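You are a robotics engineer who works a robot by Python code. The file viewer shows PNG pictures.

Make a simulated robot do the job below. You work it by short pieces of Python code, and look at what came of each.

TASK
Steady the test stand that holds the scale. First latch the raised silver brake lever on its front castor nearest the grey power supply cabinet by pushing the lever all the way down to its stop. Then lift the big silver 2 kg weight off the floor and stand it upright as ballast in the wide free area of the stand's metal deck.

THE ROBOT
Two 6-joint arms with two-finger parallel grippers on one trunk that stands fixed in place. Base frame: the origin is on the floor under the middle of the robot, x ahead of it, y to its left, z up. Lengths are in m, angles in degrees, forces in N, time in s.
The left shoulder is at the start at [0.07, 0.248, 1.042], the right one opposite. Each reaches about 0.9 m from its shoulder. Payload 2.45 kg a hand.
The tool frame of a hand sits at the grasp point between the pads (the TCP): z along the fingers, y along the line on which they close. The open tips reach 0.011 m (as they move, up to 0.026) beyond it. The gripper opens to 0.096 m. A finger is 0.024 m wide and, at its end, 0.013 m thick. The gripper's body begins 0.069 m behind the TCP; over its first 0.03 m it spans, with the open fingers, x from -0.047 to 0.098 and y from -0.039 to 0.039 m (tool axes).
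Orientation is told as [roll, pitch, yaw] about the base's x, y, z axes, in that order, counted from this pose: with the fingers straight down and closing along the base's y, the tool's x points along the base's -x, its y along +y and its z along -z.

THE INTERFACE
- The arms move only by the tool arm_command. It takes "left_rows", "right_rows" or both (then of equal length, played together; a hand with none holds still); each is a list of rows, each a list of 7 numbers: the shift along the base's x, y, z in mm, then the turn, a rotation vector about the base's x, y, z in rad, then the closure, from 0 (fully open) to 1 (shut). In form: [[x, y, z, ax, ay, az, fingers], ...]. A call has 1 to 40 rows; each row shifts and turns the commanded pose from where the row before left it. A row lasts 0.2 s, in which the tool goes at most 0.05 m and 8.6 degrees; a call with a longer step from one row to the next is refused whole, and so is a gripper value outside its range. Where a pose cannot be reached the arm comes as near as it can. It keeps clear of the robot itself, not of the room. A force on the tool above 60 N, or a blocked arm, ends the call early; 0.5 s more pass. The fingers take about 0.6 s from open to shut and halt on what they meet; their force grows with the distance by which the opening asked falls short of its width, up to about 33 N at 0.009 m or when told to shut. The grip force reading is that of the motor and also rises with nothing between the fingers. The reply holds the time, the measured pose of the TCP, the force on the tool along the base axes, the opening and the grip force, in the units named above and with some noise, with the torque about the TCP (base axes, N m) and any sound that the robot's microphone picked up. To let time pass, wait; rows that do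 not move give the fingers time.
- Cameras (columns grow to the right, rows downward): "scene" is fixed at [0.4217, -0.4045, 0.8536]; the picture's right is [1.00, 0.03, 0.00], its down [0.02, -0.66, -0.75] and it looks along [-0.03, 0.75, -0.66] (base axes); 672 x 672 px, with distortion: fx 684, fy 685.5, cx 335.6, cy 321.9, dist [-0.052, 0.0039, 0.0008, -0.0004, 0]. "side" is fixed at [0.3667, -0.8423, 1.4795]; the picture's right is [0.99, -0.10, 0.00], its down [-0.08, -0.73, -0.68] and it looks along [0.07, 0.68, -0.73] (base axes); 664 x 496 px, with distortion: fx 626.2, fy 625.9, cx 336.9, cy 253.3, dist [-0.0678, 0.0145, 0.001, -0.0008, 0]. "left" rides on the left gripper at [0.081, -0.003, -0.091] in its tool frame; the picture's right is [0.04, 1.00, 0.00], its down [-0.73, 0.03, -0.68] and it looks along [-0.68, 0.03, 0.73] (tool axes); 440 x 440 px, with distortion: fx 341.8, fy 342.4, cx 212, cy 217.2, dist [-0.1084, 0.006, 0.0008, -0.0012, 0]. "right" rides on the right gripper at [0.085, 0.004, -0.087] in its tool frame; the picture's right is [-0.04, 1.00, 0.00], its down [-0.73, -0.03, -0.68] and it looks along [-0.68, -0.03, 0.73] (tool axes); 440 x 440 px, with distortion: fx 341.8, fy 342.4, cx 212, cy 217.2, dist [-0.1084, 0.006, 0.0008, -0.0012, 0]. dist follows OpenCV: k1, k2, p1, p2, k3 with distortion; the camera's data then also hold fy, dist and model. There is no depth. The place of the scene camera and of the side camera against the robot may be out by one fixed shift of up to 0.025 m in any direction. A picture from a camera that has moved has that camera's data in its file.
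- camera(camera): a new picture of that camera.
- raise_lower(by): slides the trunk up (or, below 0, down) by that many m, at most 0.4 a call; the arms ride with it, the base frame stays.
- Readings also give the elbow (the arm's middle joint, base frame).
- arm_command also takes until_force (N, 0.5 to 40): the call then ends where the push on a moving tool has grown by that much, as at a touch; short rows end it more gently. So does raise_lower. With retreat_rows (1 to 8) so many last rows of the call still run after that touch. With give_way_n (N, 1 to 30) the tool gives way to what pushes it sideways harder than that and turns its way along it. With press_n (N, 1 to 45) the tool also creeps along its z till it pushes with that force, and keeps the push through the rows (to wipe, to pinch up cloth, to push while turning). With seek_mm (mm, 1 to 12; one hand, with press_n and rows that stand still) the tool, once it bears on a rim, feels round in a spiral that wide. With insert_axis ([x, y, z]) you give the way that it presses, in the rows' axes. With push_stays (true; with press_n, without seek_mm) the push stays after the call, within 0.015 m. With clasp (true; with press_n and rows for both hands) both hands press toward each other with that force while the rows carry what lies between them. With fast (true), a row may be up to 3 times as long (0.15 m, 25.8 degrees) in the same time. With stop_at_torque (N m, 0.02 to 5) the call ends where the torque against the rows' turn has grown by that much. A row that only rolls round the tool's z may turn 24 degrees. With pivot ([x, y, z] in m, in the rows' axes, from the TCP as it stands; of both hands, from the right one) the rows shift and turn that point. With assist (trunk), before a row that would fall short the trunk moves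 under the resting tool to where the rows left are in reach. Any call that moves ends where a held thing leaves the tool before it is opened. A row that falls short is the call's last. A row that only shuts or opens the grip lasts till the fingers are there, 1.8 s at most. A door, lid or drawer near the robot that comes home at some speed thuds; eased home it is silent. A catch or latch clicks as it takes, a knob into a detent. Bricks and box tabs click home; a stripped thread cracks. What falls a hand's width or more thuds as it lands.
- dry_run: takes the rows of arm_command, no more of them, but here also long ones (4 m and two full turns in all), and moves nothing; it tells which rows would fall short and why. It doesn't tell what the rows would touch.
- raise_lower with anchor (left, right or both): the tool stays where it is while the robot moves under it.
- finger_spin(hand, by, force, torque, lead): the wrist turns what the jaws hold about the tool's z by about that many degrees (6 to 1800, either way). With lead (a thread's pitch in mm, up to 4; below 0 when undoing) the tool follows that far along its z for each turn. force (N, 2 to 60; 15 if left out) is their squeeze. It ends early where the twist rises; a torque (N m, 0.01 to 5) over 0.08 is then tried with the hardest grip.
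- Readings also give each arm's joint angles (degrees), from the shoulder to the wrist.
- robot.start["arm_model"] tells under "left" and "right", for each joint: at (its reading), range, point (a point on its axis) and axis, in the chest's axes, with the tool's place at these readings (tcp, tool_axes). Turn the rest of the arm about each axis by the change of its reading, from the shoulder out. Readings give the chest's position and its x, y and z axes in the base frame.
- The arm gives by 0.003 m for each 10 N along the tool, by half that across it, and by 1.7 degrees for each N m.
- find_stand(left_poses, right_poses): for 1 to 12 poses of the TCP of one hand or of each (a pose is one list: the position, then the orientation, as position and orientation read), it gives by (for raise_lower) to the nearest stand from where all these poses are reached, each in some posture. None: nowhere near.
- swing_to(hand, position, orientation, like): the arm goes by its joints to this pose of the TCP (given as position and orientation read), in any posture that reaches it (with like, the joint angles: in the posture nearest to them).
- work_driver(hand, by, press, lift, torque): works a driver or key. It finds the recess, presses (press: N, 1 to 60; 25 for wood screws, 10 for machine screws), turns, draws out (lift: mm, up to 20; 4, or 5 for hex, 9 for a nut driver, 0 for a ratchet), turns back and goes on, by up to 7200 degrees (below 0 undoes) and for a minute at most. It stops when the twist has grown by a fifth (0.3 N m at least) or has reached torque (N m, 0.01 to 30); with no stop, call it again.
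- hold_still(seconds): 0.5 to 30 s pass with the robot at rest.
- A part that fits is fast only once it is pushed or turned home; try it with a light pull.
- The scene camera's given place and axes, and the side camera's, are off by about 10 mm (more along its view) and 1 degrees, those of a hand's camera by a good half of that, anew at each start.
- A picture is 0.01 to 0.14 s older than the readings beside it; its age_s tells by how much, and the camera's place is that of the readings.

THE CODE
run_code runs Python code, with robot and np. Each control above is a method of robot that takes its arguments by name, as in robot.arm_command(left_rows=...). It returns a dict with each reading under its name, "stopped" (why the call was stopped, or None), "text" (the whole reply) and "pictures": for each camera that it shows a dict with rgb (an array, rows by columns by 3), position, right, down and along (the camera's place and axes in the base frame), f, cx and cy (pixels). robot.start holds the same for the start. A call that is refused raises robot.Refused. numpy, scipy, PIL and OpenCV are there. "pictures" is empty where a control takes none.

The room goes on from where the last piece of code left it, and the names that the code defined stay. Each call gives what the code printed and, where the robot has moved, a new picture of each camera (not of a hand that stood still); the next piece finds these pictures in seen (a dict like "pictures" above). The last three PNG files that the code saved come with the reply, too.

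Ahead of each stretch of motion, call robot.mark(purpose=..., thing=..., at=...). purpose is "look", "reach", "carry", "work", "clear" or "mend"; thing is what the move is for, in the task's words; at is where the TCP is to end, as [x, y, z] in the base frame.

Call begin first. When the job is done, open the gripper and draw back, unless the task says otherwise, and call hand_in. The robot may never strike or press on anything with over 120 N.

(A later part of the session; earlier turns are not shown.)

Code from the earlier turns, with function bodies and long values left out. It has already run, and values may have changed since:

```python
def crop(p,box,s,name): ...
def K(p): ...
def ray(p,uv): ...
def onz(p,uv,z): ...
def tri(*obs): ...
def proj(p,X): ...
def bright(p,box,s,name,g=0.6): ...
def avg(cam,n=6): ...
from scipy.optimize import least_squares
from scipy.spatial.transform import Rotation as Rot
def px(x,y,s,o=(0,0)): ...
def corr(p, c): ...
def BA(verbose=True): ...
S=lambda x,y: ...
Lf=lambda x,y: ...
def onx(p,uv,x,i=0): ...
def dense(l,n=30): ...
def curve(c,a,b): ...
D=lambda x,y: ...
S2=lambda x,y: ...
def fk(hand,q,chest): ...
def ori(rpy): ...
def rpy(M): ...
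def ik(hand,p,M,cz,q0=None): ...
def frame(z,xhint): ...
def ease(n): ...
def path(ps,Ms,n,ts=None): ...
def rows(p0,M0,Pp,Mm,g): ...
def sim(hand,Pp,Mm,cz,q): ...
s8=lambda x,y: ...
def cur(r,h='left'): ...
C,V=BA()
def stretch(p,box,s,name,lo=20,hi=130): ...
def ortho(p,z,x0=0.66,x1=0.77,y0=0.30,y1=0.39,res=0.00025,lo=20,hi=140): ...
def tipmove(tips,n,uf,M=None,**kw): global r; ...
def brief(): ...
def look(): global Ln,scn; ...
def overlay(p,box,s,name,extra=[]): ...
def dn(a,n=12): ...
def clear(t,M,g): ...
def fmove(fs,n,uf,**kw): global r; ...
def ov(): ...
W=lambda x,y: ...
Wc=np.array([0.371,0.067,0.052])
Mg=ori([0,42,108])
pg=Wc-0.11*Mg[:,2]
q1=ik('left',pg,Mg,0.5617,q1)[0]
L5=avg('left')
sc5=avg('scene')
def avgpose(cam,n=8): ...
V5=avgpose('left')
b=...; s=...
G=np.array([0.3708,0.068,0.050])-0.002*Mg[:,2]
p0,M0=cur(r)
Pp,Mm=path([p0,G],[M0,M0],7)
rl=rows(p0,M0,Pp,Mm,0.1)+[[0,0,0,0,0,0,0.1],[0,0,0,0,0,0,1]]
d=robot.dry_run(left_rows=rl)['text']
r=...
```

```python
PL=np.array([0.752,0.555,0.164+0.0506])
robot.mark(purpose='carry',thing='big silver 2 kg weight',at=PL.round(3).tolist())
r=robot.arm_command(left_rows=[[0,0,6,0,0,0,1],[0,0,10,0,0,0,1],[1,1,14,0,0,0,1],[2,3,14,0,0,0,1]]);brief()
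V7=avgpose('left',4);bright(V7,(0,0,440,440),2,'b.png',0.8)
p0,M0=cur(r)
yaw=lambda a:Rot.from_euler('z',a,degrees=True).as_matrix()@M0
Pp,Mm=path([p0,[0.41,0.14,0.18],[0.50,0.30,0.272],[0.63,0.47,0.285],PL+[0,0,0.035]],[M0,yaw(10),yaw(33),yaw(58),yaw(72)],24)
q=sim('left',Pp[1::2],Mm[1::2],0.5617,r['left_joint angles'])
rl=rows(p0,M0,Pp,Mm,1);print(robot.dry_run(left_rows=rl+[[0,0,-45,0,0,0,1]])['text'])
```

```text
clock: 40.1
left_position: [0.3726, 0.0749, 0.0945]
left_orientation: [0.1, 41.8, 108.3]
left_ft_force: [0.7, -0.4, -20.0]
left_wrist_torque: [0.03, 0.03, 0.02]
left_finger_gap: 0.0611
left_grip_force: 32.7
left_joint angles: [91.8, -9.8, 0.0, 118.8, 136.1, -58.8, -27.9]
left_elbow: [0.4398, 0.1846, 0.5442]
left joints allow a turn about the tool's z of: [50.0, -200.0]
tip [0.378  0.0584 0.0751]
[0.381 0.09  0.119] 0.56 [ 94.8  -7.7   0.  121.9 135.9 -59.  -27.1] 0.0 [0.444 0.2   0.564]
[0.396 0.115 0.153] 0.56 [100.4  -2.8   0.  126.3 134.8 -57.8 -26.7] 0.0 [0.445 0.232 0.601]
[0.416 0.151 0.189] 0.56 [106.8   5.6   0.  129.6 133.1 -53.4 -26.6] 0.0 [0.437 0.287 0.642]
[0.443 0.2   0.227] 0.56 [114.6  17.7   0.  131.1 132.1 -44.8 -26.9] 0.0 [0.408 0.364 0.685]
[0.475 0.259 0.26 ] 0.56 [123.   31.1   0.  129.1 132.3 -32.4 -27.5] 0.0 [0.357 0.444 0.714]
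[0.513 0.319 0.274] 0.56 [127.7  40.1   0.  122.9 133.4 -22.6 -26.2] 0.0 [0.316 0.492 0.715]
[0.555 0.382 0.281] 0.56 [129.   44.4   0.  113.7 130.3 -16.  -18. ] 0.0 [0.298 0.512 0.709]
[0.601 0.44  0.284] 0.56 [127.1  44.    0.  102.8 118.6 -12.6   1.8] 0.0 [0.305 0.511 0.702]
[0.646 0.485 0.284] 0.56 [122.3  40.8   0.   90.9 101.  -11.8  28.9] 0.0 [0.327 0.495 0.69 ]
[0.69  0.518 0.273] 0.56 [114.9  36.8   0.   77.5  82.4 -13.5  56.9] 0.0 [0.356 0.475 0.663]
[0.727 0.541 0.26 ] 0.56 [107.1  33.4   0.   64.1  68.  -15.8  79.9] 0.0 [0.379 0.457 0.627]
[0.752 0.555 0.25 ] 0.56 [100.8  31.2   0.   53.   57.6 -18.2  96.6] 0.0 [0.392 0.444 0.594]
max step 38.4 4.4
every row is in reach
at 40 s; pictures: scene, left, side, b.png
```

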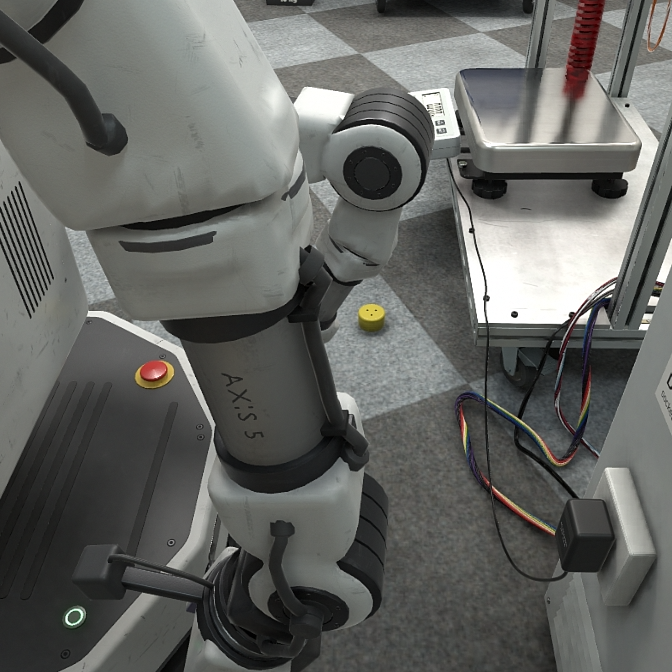

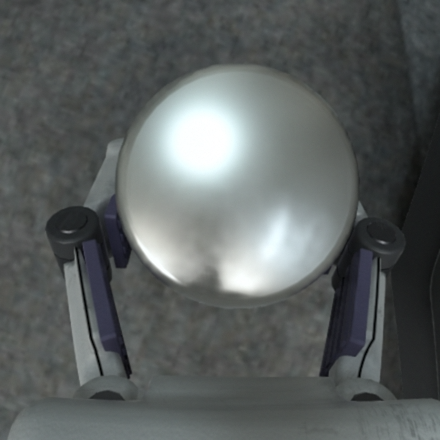

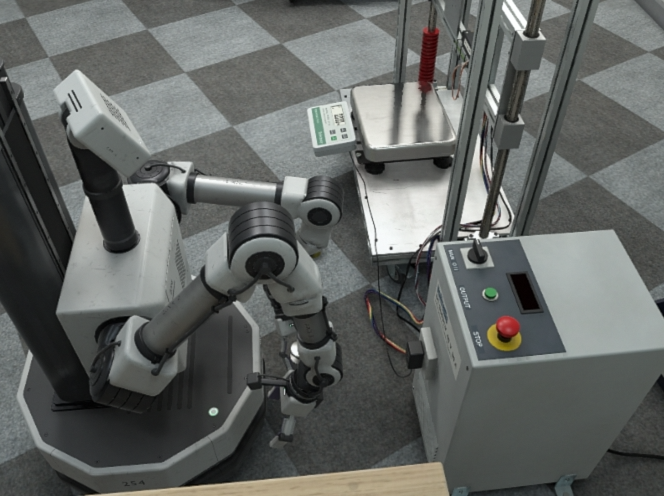

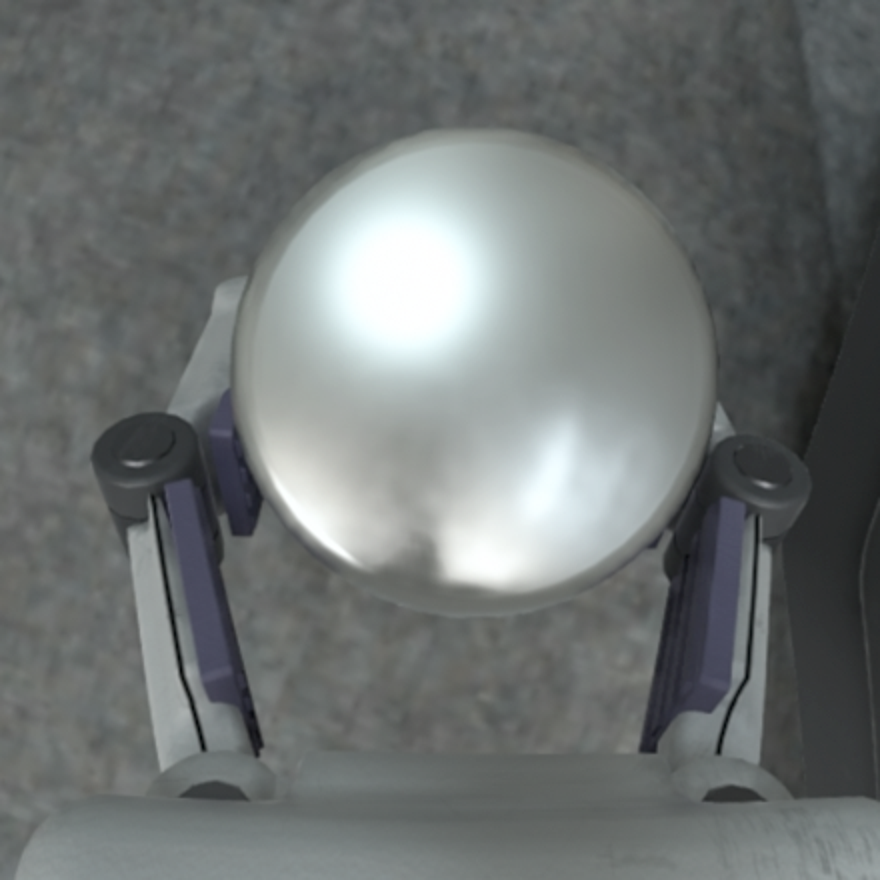

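```python
Pp,Mm=path([p0,[0.415,0.135,0.18],[0.515,0.28,0.27],[0.64,0.455,0.282],PL+[0,0,0.025]],[M0,yaw(10),yaw(30),yaw(52),yaw(70)],26)
q=sim('left',Pp[1::3],Mm[1::3],0.5617,r['left_joint angles'])
rl=rows(p0,M0,Pp,Mm,1);d=robot.dry_run(left_rows=rl+[[0,0,-40,0,0,0,1]])['text'];print(d)
if 'every row' in d:
    r=robot.arm_command(left_rows=rl);brief()
    V8=avgpose('left',4);bright(V8,(0,0,440,440),2,'b.png',0.8);bright(avg('scene',3),(440,120,672,350),4,'a.png',1)
```

```text
[0.381 0.087 0.117] 0.56 [ 94.5  -8.2   0.  121.4 136.  -59.  -26.9] 0.0 [0.444 0.196 0.562]
[0.405 0.121 0.165] 0.56 [102.6  -1.6   0.  127.  134.4 -56.7 -25.4] 0.0 [0.444 0.24  0.615]
[0.443 0.175 0.216] 0.56 [112.3  11.1   0.  129.4 131.7 -47.8 -23.7] 0.0 [0.423 0.322 0.676]
[0.494 0.25  0.262] 0.56 [122.7  26.8   0.  125.9 128.1 -32.3 -19.9] 0.0 [0.369 0.419 0.719]
[0.551 0.333 0.276] 0.56 [126.3  36.8   0.  115.4 121.  -20.9  -9.3] 0.0 [0.331 0.475 0.717]
[0.609 0.418 0.281] 0.56 [124.9  40.4   0.  100.9 101.1 -15.2  17.7] 0.0 [0.322 0.493 0.702]
[0.667 0.483 0.278] 0.56 [118.5  38.1   0.   84.5  81.8 -15.5  48.6] 0.0 [0.345 0.481 0.678]
[0.719 0.529 0.257] 0.56 [108.   34.    0.   66.5  69.9 -17.9  73.6] 0.0 [0.376 0.46  0.631]
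[0.752 0.555 0.24 ] 0.56 [ 98.7  31.2   0.   50.7  58.7 -20.6  94.6] 0.0 [0.393 0.445 0.582]
max step 35.1 3.5
every row is in reach
clock: 45.8
left_position: [0.7538, 0.5546, 0.2375]
left_orientation: [0.8, 41.6, 178.4]
left_ft_force: [0.8, -0.3, -19.7]
left_wrist_torque: [0.01, 0.03, 0.03]
left_finger_gap: 0.0611
left_grip_force: 33.1
left_joint angles: [99.5, 31.4, 0.0, 50.5, 57.2, -21.2, 95.8]
left_elbow: [0.3895, 0.4436, 0.5831]
left joints allow a turn about the tool's z of: [270.0, -70.0]
tip [0.771  0.5538 0.2181]
at 46 s; pictures: scene, left, side, b.png, a.png
```

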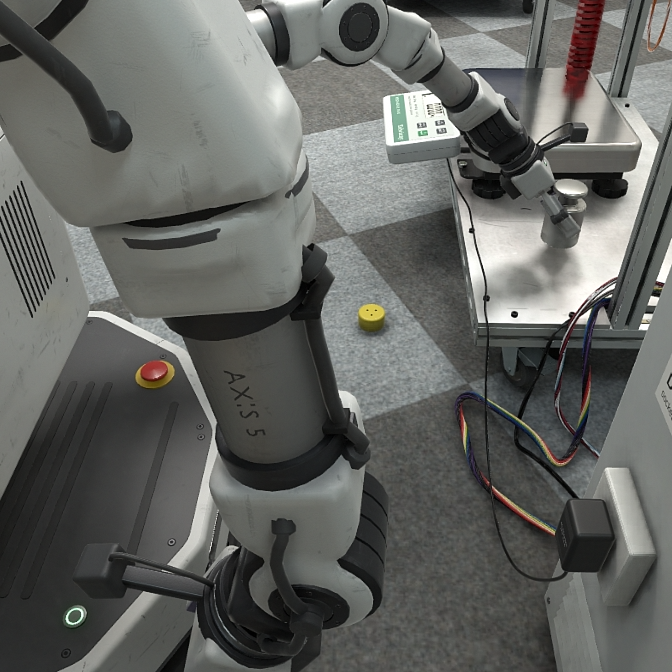

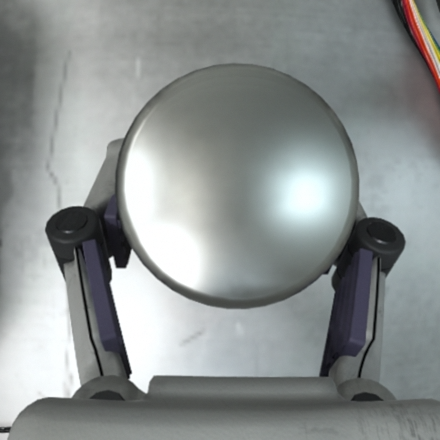

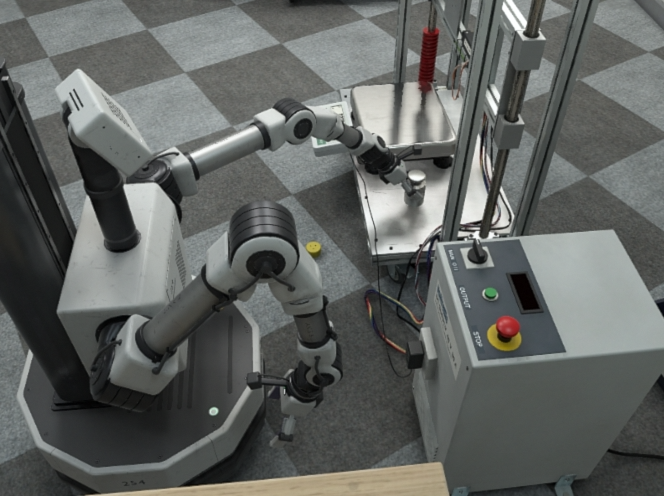

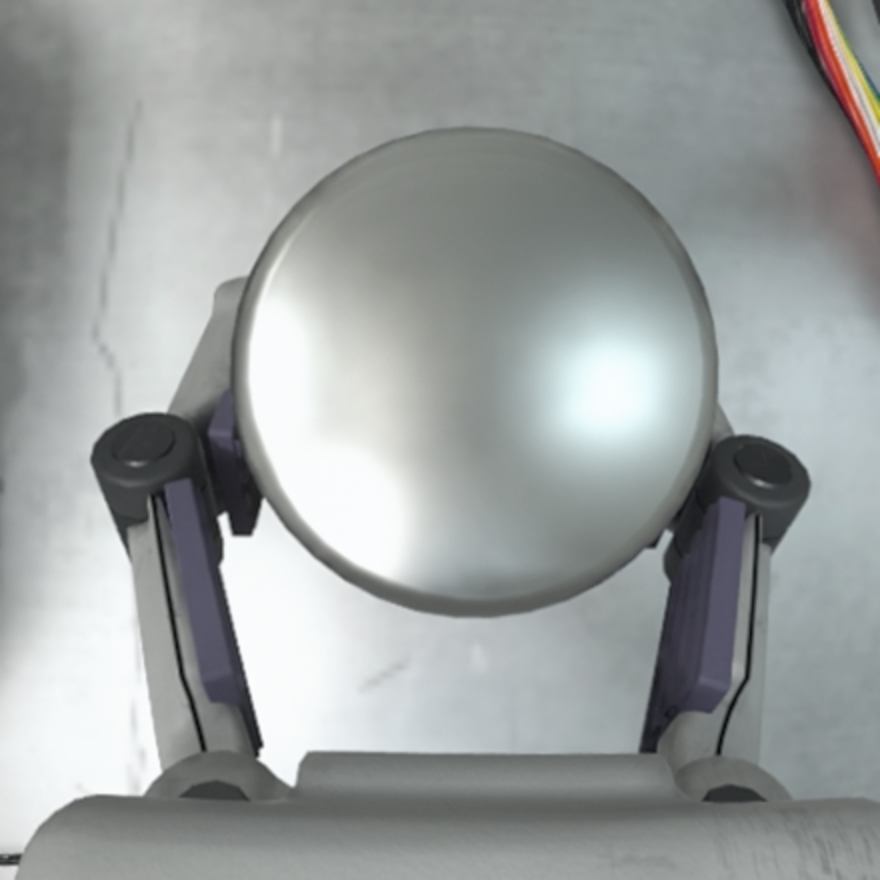

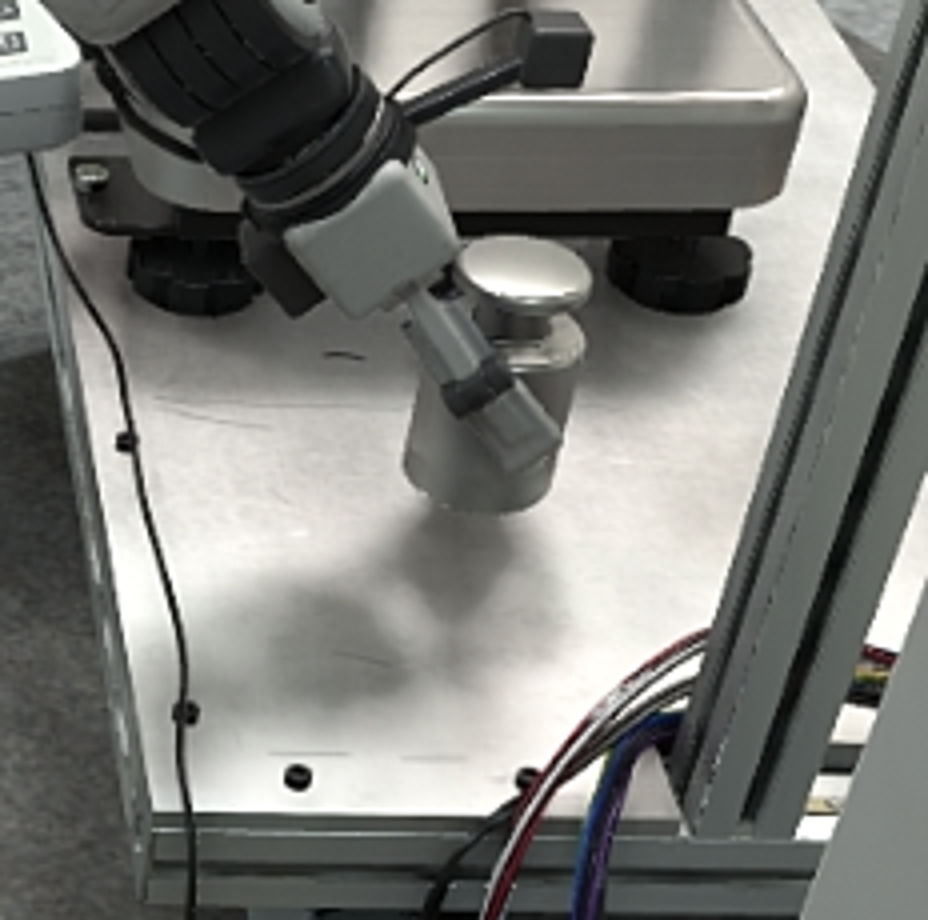

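```python
p0,M0=cur(r)
rv=Rot.from_matrix(ori([0,42.1,178])@M0.T).as_rotvec()/3
rl=[[0,0,-d,*(rv if i<3 else np.zeros(3)),1] for i,d in enumerate([5,5,4,3,2,2,2,2,2,2,2,2,2])]
r=robot.arm_command(left_rows=rl,until_force=18);brief()
```

```text
clock: 48.7
left_position: [0.7544, 0.5557, 0.2167]
left_orientation: [-0.4, 42.6, 177.9]
left_ft_force: [1.2, 2.3, -12.5]
left_wrist_torque: [-0.13, -0.04, 0.05]
left_finger_gap: 0.0611
left_grip_force: 32.4
left_joint angles: [95.9, 30.8, 0.0, 48.5, 65.4, -20.9, 88.8]
left_elbow: [0.3944, 0.4412, 0.5634]
left joints allow a turn about the tool's z of: [260.0, -80.0]
stopped in row 12 (left hand): the force on the tool changed by as much as was asked; the commanded pose now lies on the row's line, as far along as the tool got
tip [0.772  0.5552 0.1976]
at 49 s; pictures: scene, left, side
```

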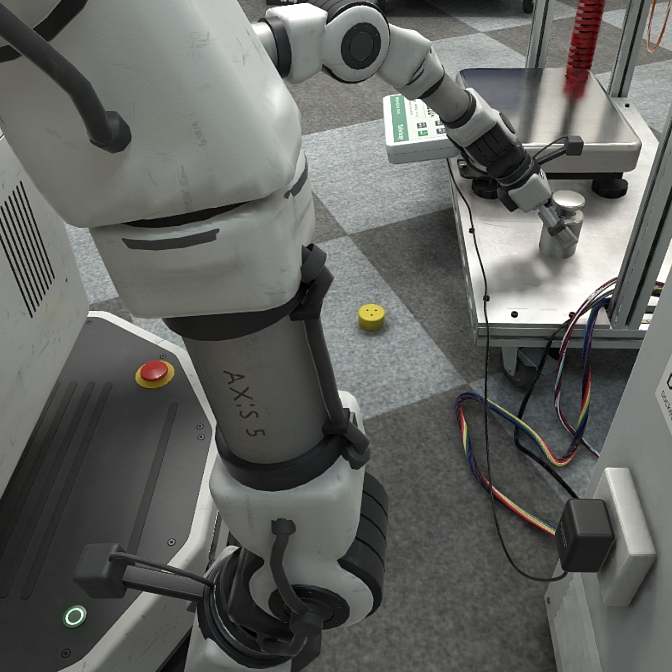

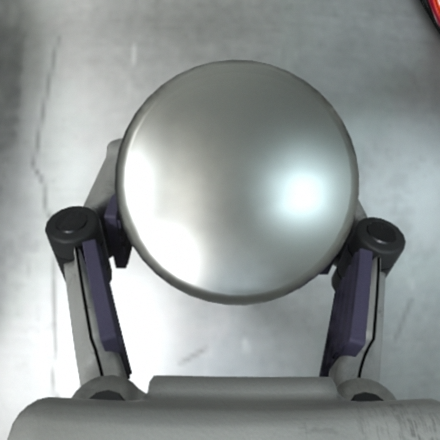

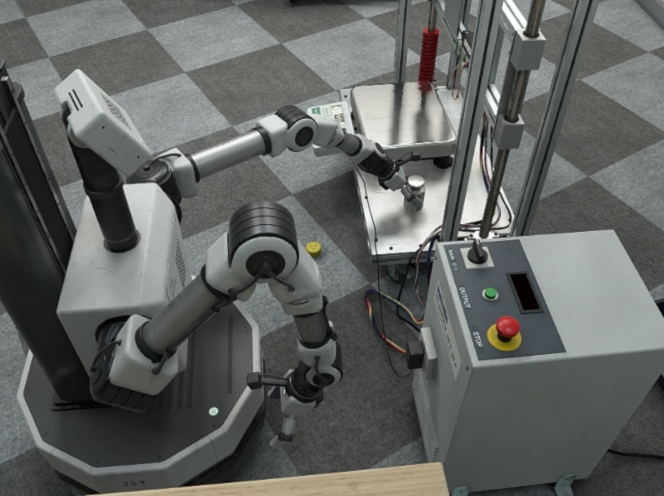

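```python
r=robot.arm_command(left_rows=[[0,0,-3,0,0,0,1],[0,0,-2.5,0,0,0,1]]);brief()
p0,M0=cur(r);end=p0-0.17*M0[:,2]+[0,-0.02,0]
Pp,Mm=path([p0,p0-0.10*M0[:,2],end],[M0]*3,9)
sim('left',Pp[::2],Mm[::2],0.5617,r['left_joint angles'])
rl=[[0,0,0,0,0,0,0]]+rows(p0,M0,Pp,Mm,0)
d=robot.dry_run(left_rows=rl)['text'];print(d)
if r['left_ft_force'][2]>-7 and 'every row' in d:
    robot.mark(purpose='clear',thing='big silver 2 kg weight',at=end.round(3).tolist())
    r=robot.arm_command(left_rows=rl);brief()
    sc9=avg('scene');bright(sc9,(440,120,672,410),4,'a.png',0.8);stretch(sc9,(495,335,580,395),12,'b.png')
```

```text
clock: 49.2
left_position: [0.7543, 0.5558, 0.2167]
left_orientation: [-0.1, 42.7, 178.1]
left_ft_force: [2.2, 1.4, -2.5]
left_wrist_torque: [-0.4, 0.04, 0.06]
left_finger_gap: 0.0611
left_grip_force: 32.5
left_joint angles: [95.6, 30.8, 0.0, 48.1, 65.3, -21.1, 89.3]
left_elbow: [0.3933, 0.4411, 0.5623]
left joints allow a turn about the tool's z of: [260.0, -80.0]
tip [0.7719 0.5553 0.1976]
[0.747 0.556 0.225] 0.56 [ 97.1  31.4   0.   51.1  66.9 -20.4  86.5] 0.0 [0.393 0.446 0.573]
[0.721 0.558 0.253] 0.56 [106.1  35.    0.   63.3  72.  -16.6  75. ] 0.0 [0.375 0.465 0.62 ]
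[0.687 0.558 0.289] 0.56 [116.7  40.2   0.   75.5  74.4 -11.5  65.3] 0.0 [0.341 0.492 0.665]
[0.657 0.549 0.322] 0.56 [126.7  45.    0.   85.9  79.8  -5.1  54. ] 0.0 [0.302 0.515 0.698]
[0.639 0.539 0.342] 0.56 [132.8  47.8   0.   92.  144.5  -1.  -13.7] 0.0 [0.276 0.528 0.712]
max step 25.0 0.0
left hand would fall short: row 10 (row 10: the arm can't take that pose from this posture; short by 0.006 m and 0.0 degrees; another posture of the arm reaches the last pose; with assist the robot looks for a place from which the rows are in reach)
at 49 s; pictures: scene, side
```

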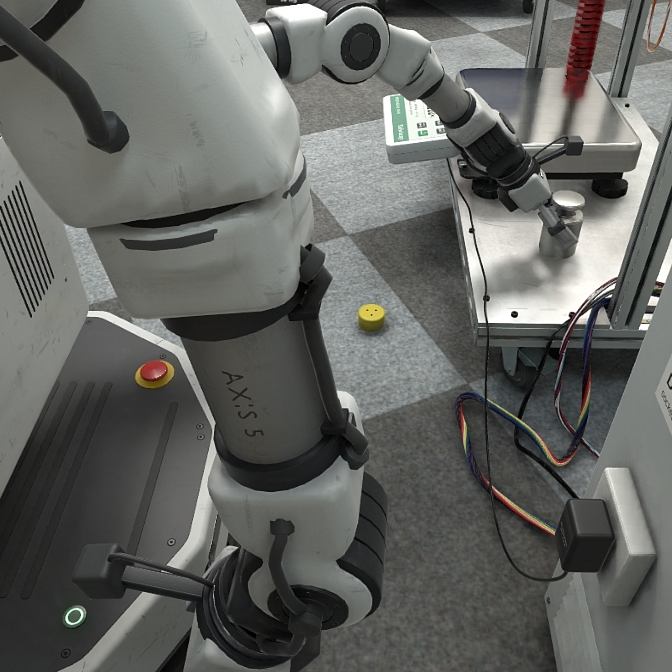

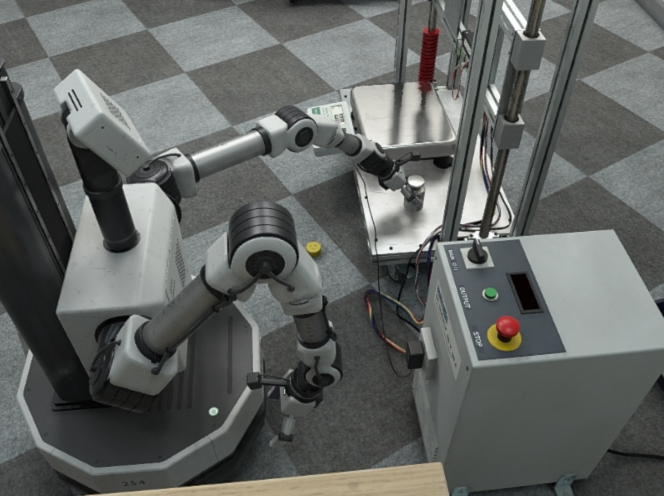

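```python
yaw=lambda a:Rot.from_euler('z',a,degrees=True).as_matrix()@M0
end=p0-0.18*M0[:,2]+[0,-0.03,0]
Pp,Mm=path([p0,p0-0.08*M0[:,2],end],[M0,yaw(-2),yaw(-20)],10)
sim('left',Pp[1::2],Mm[1::2],0.5617,r['left_joint angles'])
rl=[[0,0,0,0,0,0,0.3],[0,0,0,0,0,0,0]]+rows(p0,M0,Pp,Mm,0)
d=robot.dry_run(left_rows=rl)['text'];print(d)
if 'every row' in d:
    robot.mark(purpose='clear',thing='big silver 2 kg weight',at=end.round(3).tolist())
    r=robot.arm_command(left_rows=rl);brief()
    sc9=avg('scene');bright(sc9,(440,120,672,410),4,'a.png',0.8);stretch(sc9,(495,335,580,395),12,'b.png')
```

```text
[0.737 0.557 0.235] 0.56 [100.6  32.8   0.   55.8  68.5 -19.5  81.9] 0.0 [0.387 0.454 0.592]
[0.708 0.557 0.267] 0.56 [109.8  37.1   0.   67.5  70.5 -16.3  72.4] 0.0 [0.363 0.476 0.637]
[0.676 0.553 0.301] 0.56 [119.2  42.8   0.   75.9  56.6 -16.5  74.1] 0.0 [0.326 0.505 0.671]
[0.649 0.54  0.331] 0.56 [127.5  47.7   0.   82.2  37.3 -17.6  82.4] 0.0 [0.29  0.528 0.694]
[0.632 0.53  0.349] 0.56 [132.6  50.4   0.   85.7  24.5 -18.6  89.3] 0.0 [0.267 0.539 0.703]
max step 23.8 4.2
every row is in reach
clock: 54.3
left_position: [0.6316, 0.528, 0.3442]
left_orientation: [-0.7, 42.5, 157.8]
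left_ft_force: [-0.9, -0.3, -0.4]
left_wrist_torque: [0.0, 0.04, -0.03]
left_finger_gap: 0.0961
left_grip_force: 0.2
left_joint angles: [133.3, 50.7, 0.0, 86.4, 23.8, -17.5, 89.3]
left_elbow: [0.2635, 0.539, 0.7031]
left joints allow a turn about the tool's z of: [260.0, -80.0]
tip [0.648  0.5217 0.325 ]
at 54 s; pictures: scene, left, side, a.png, b.png
```

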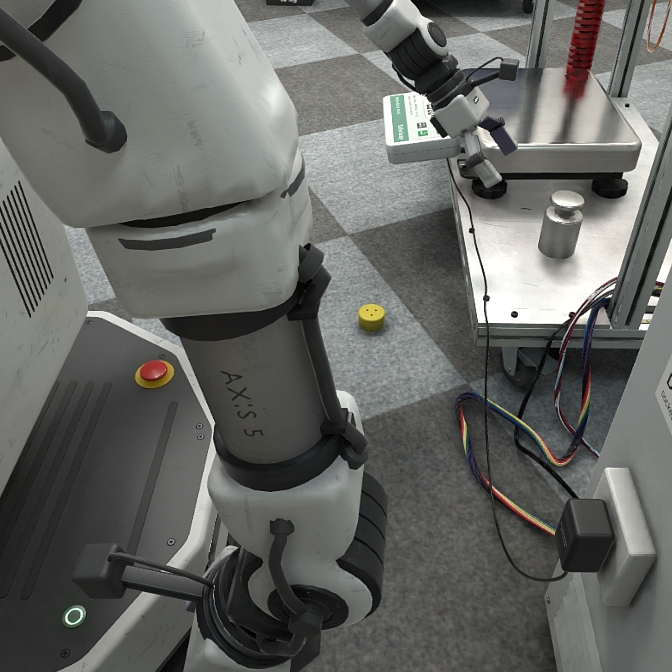

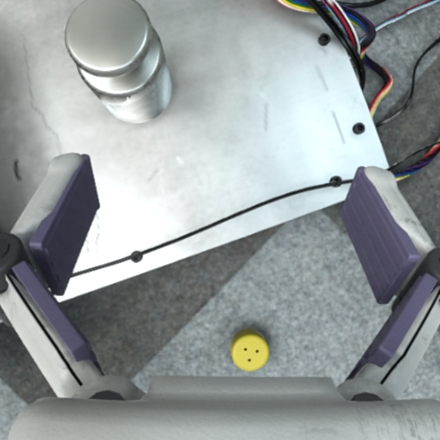

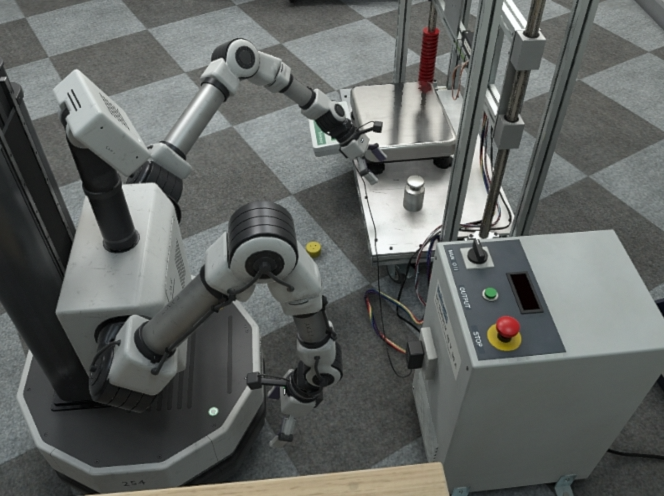

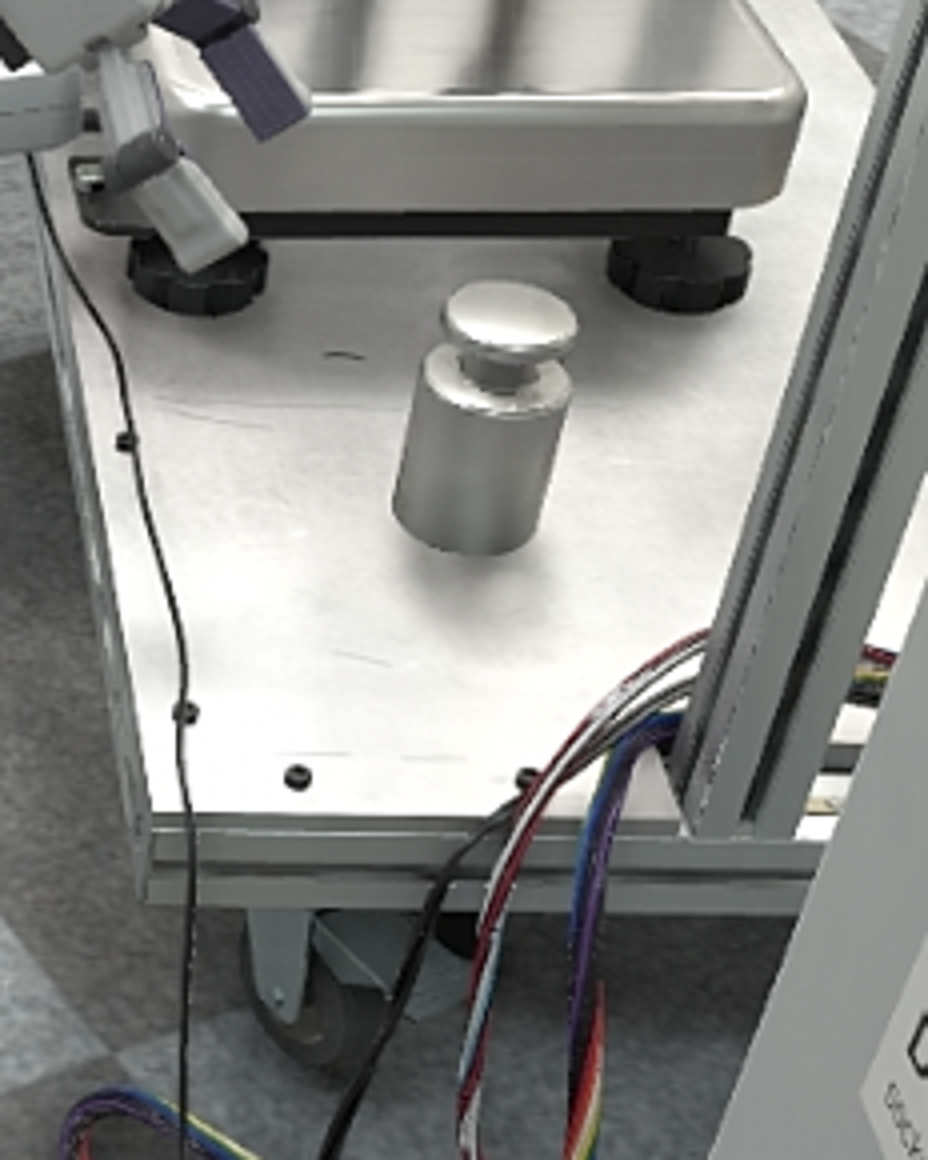

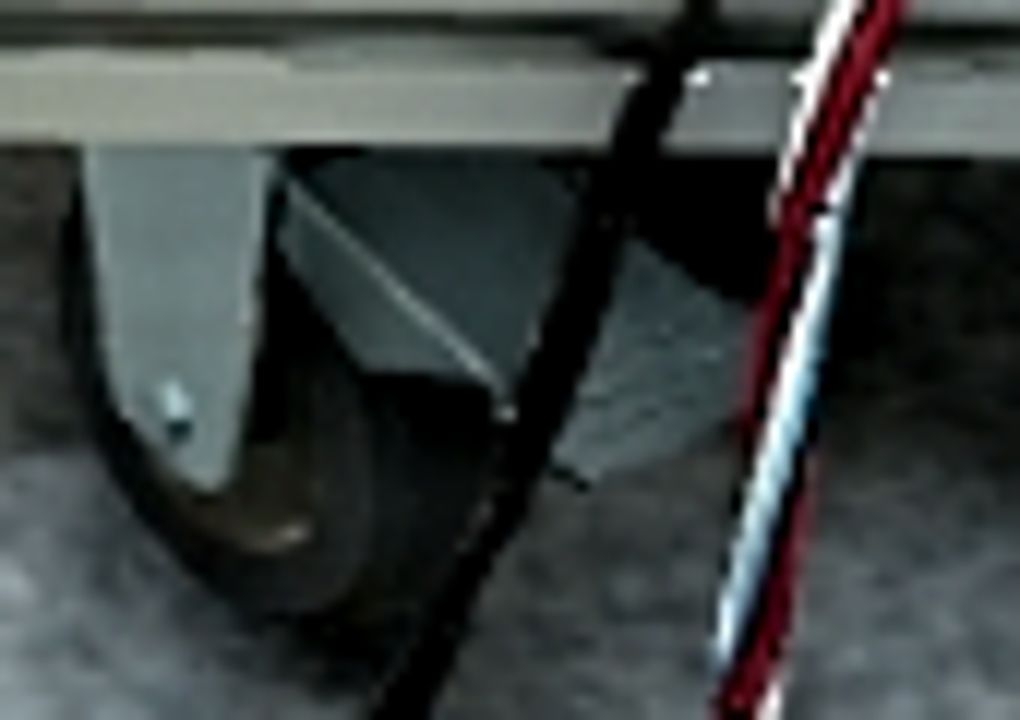

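Request:
hand_in()

```text
Handed in.
```

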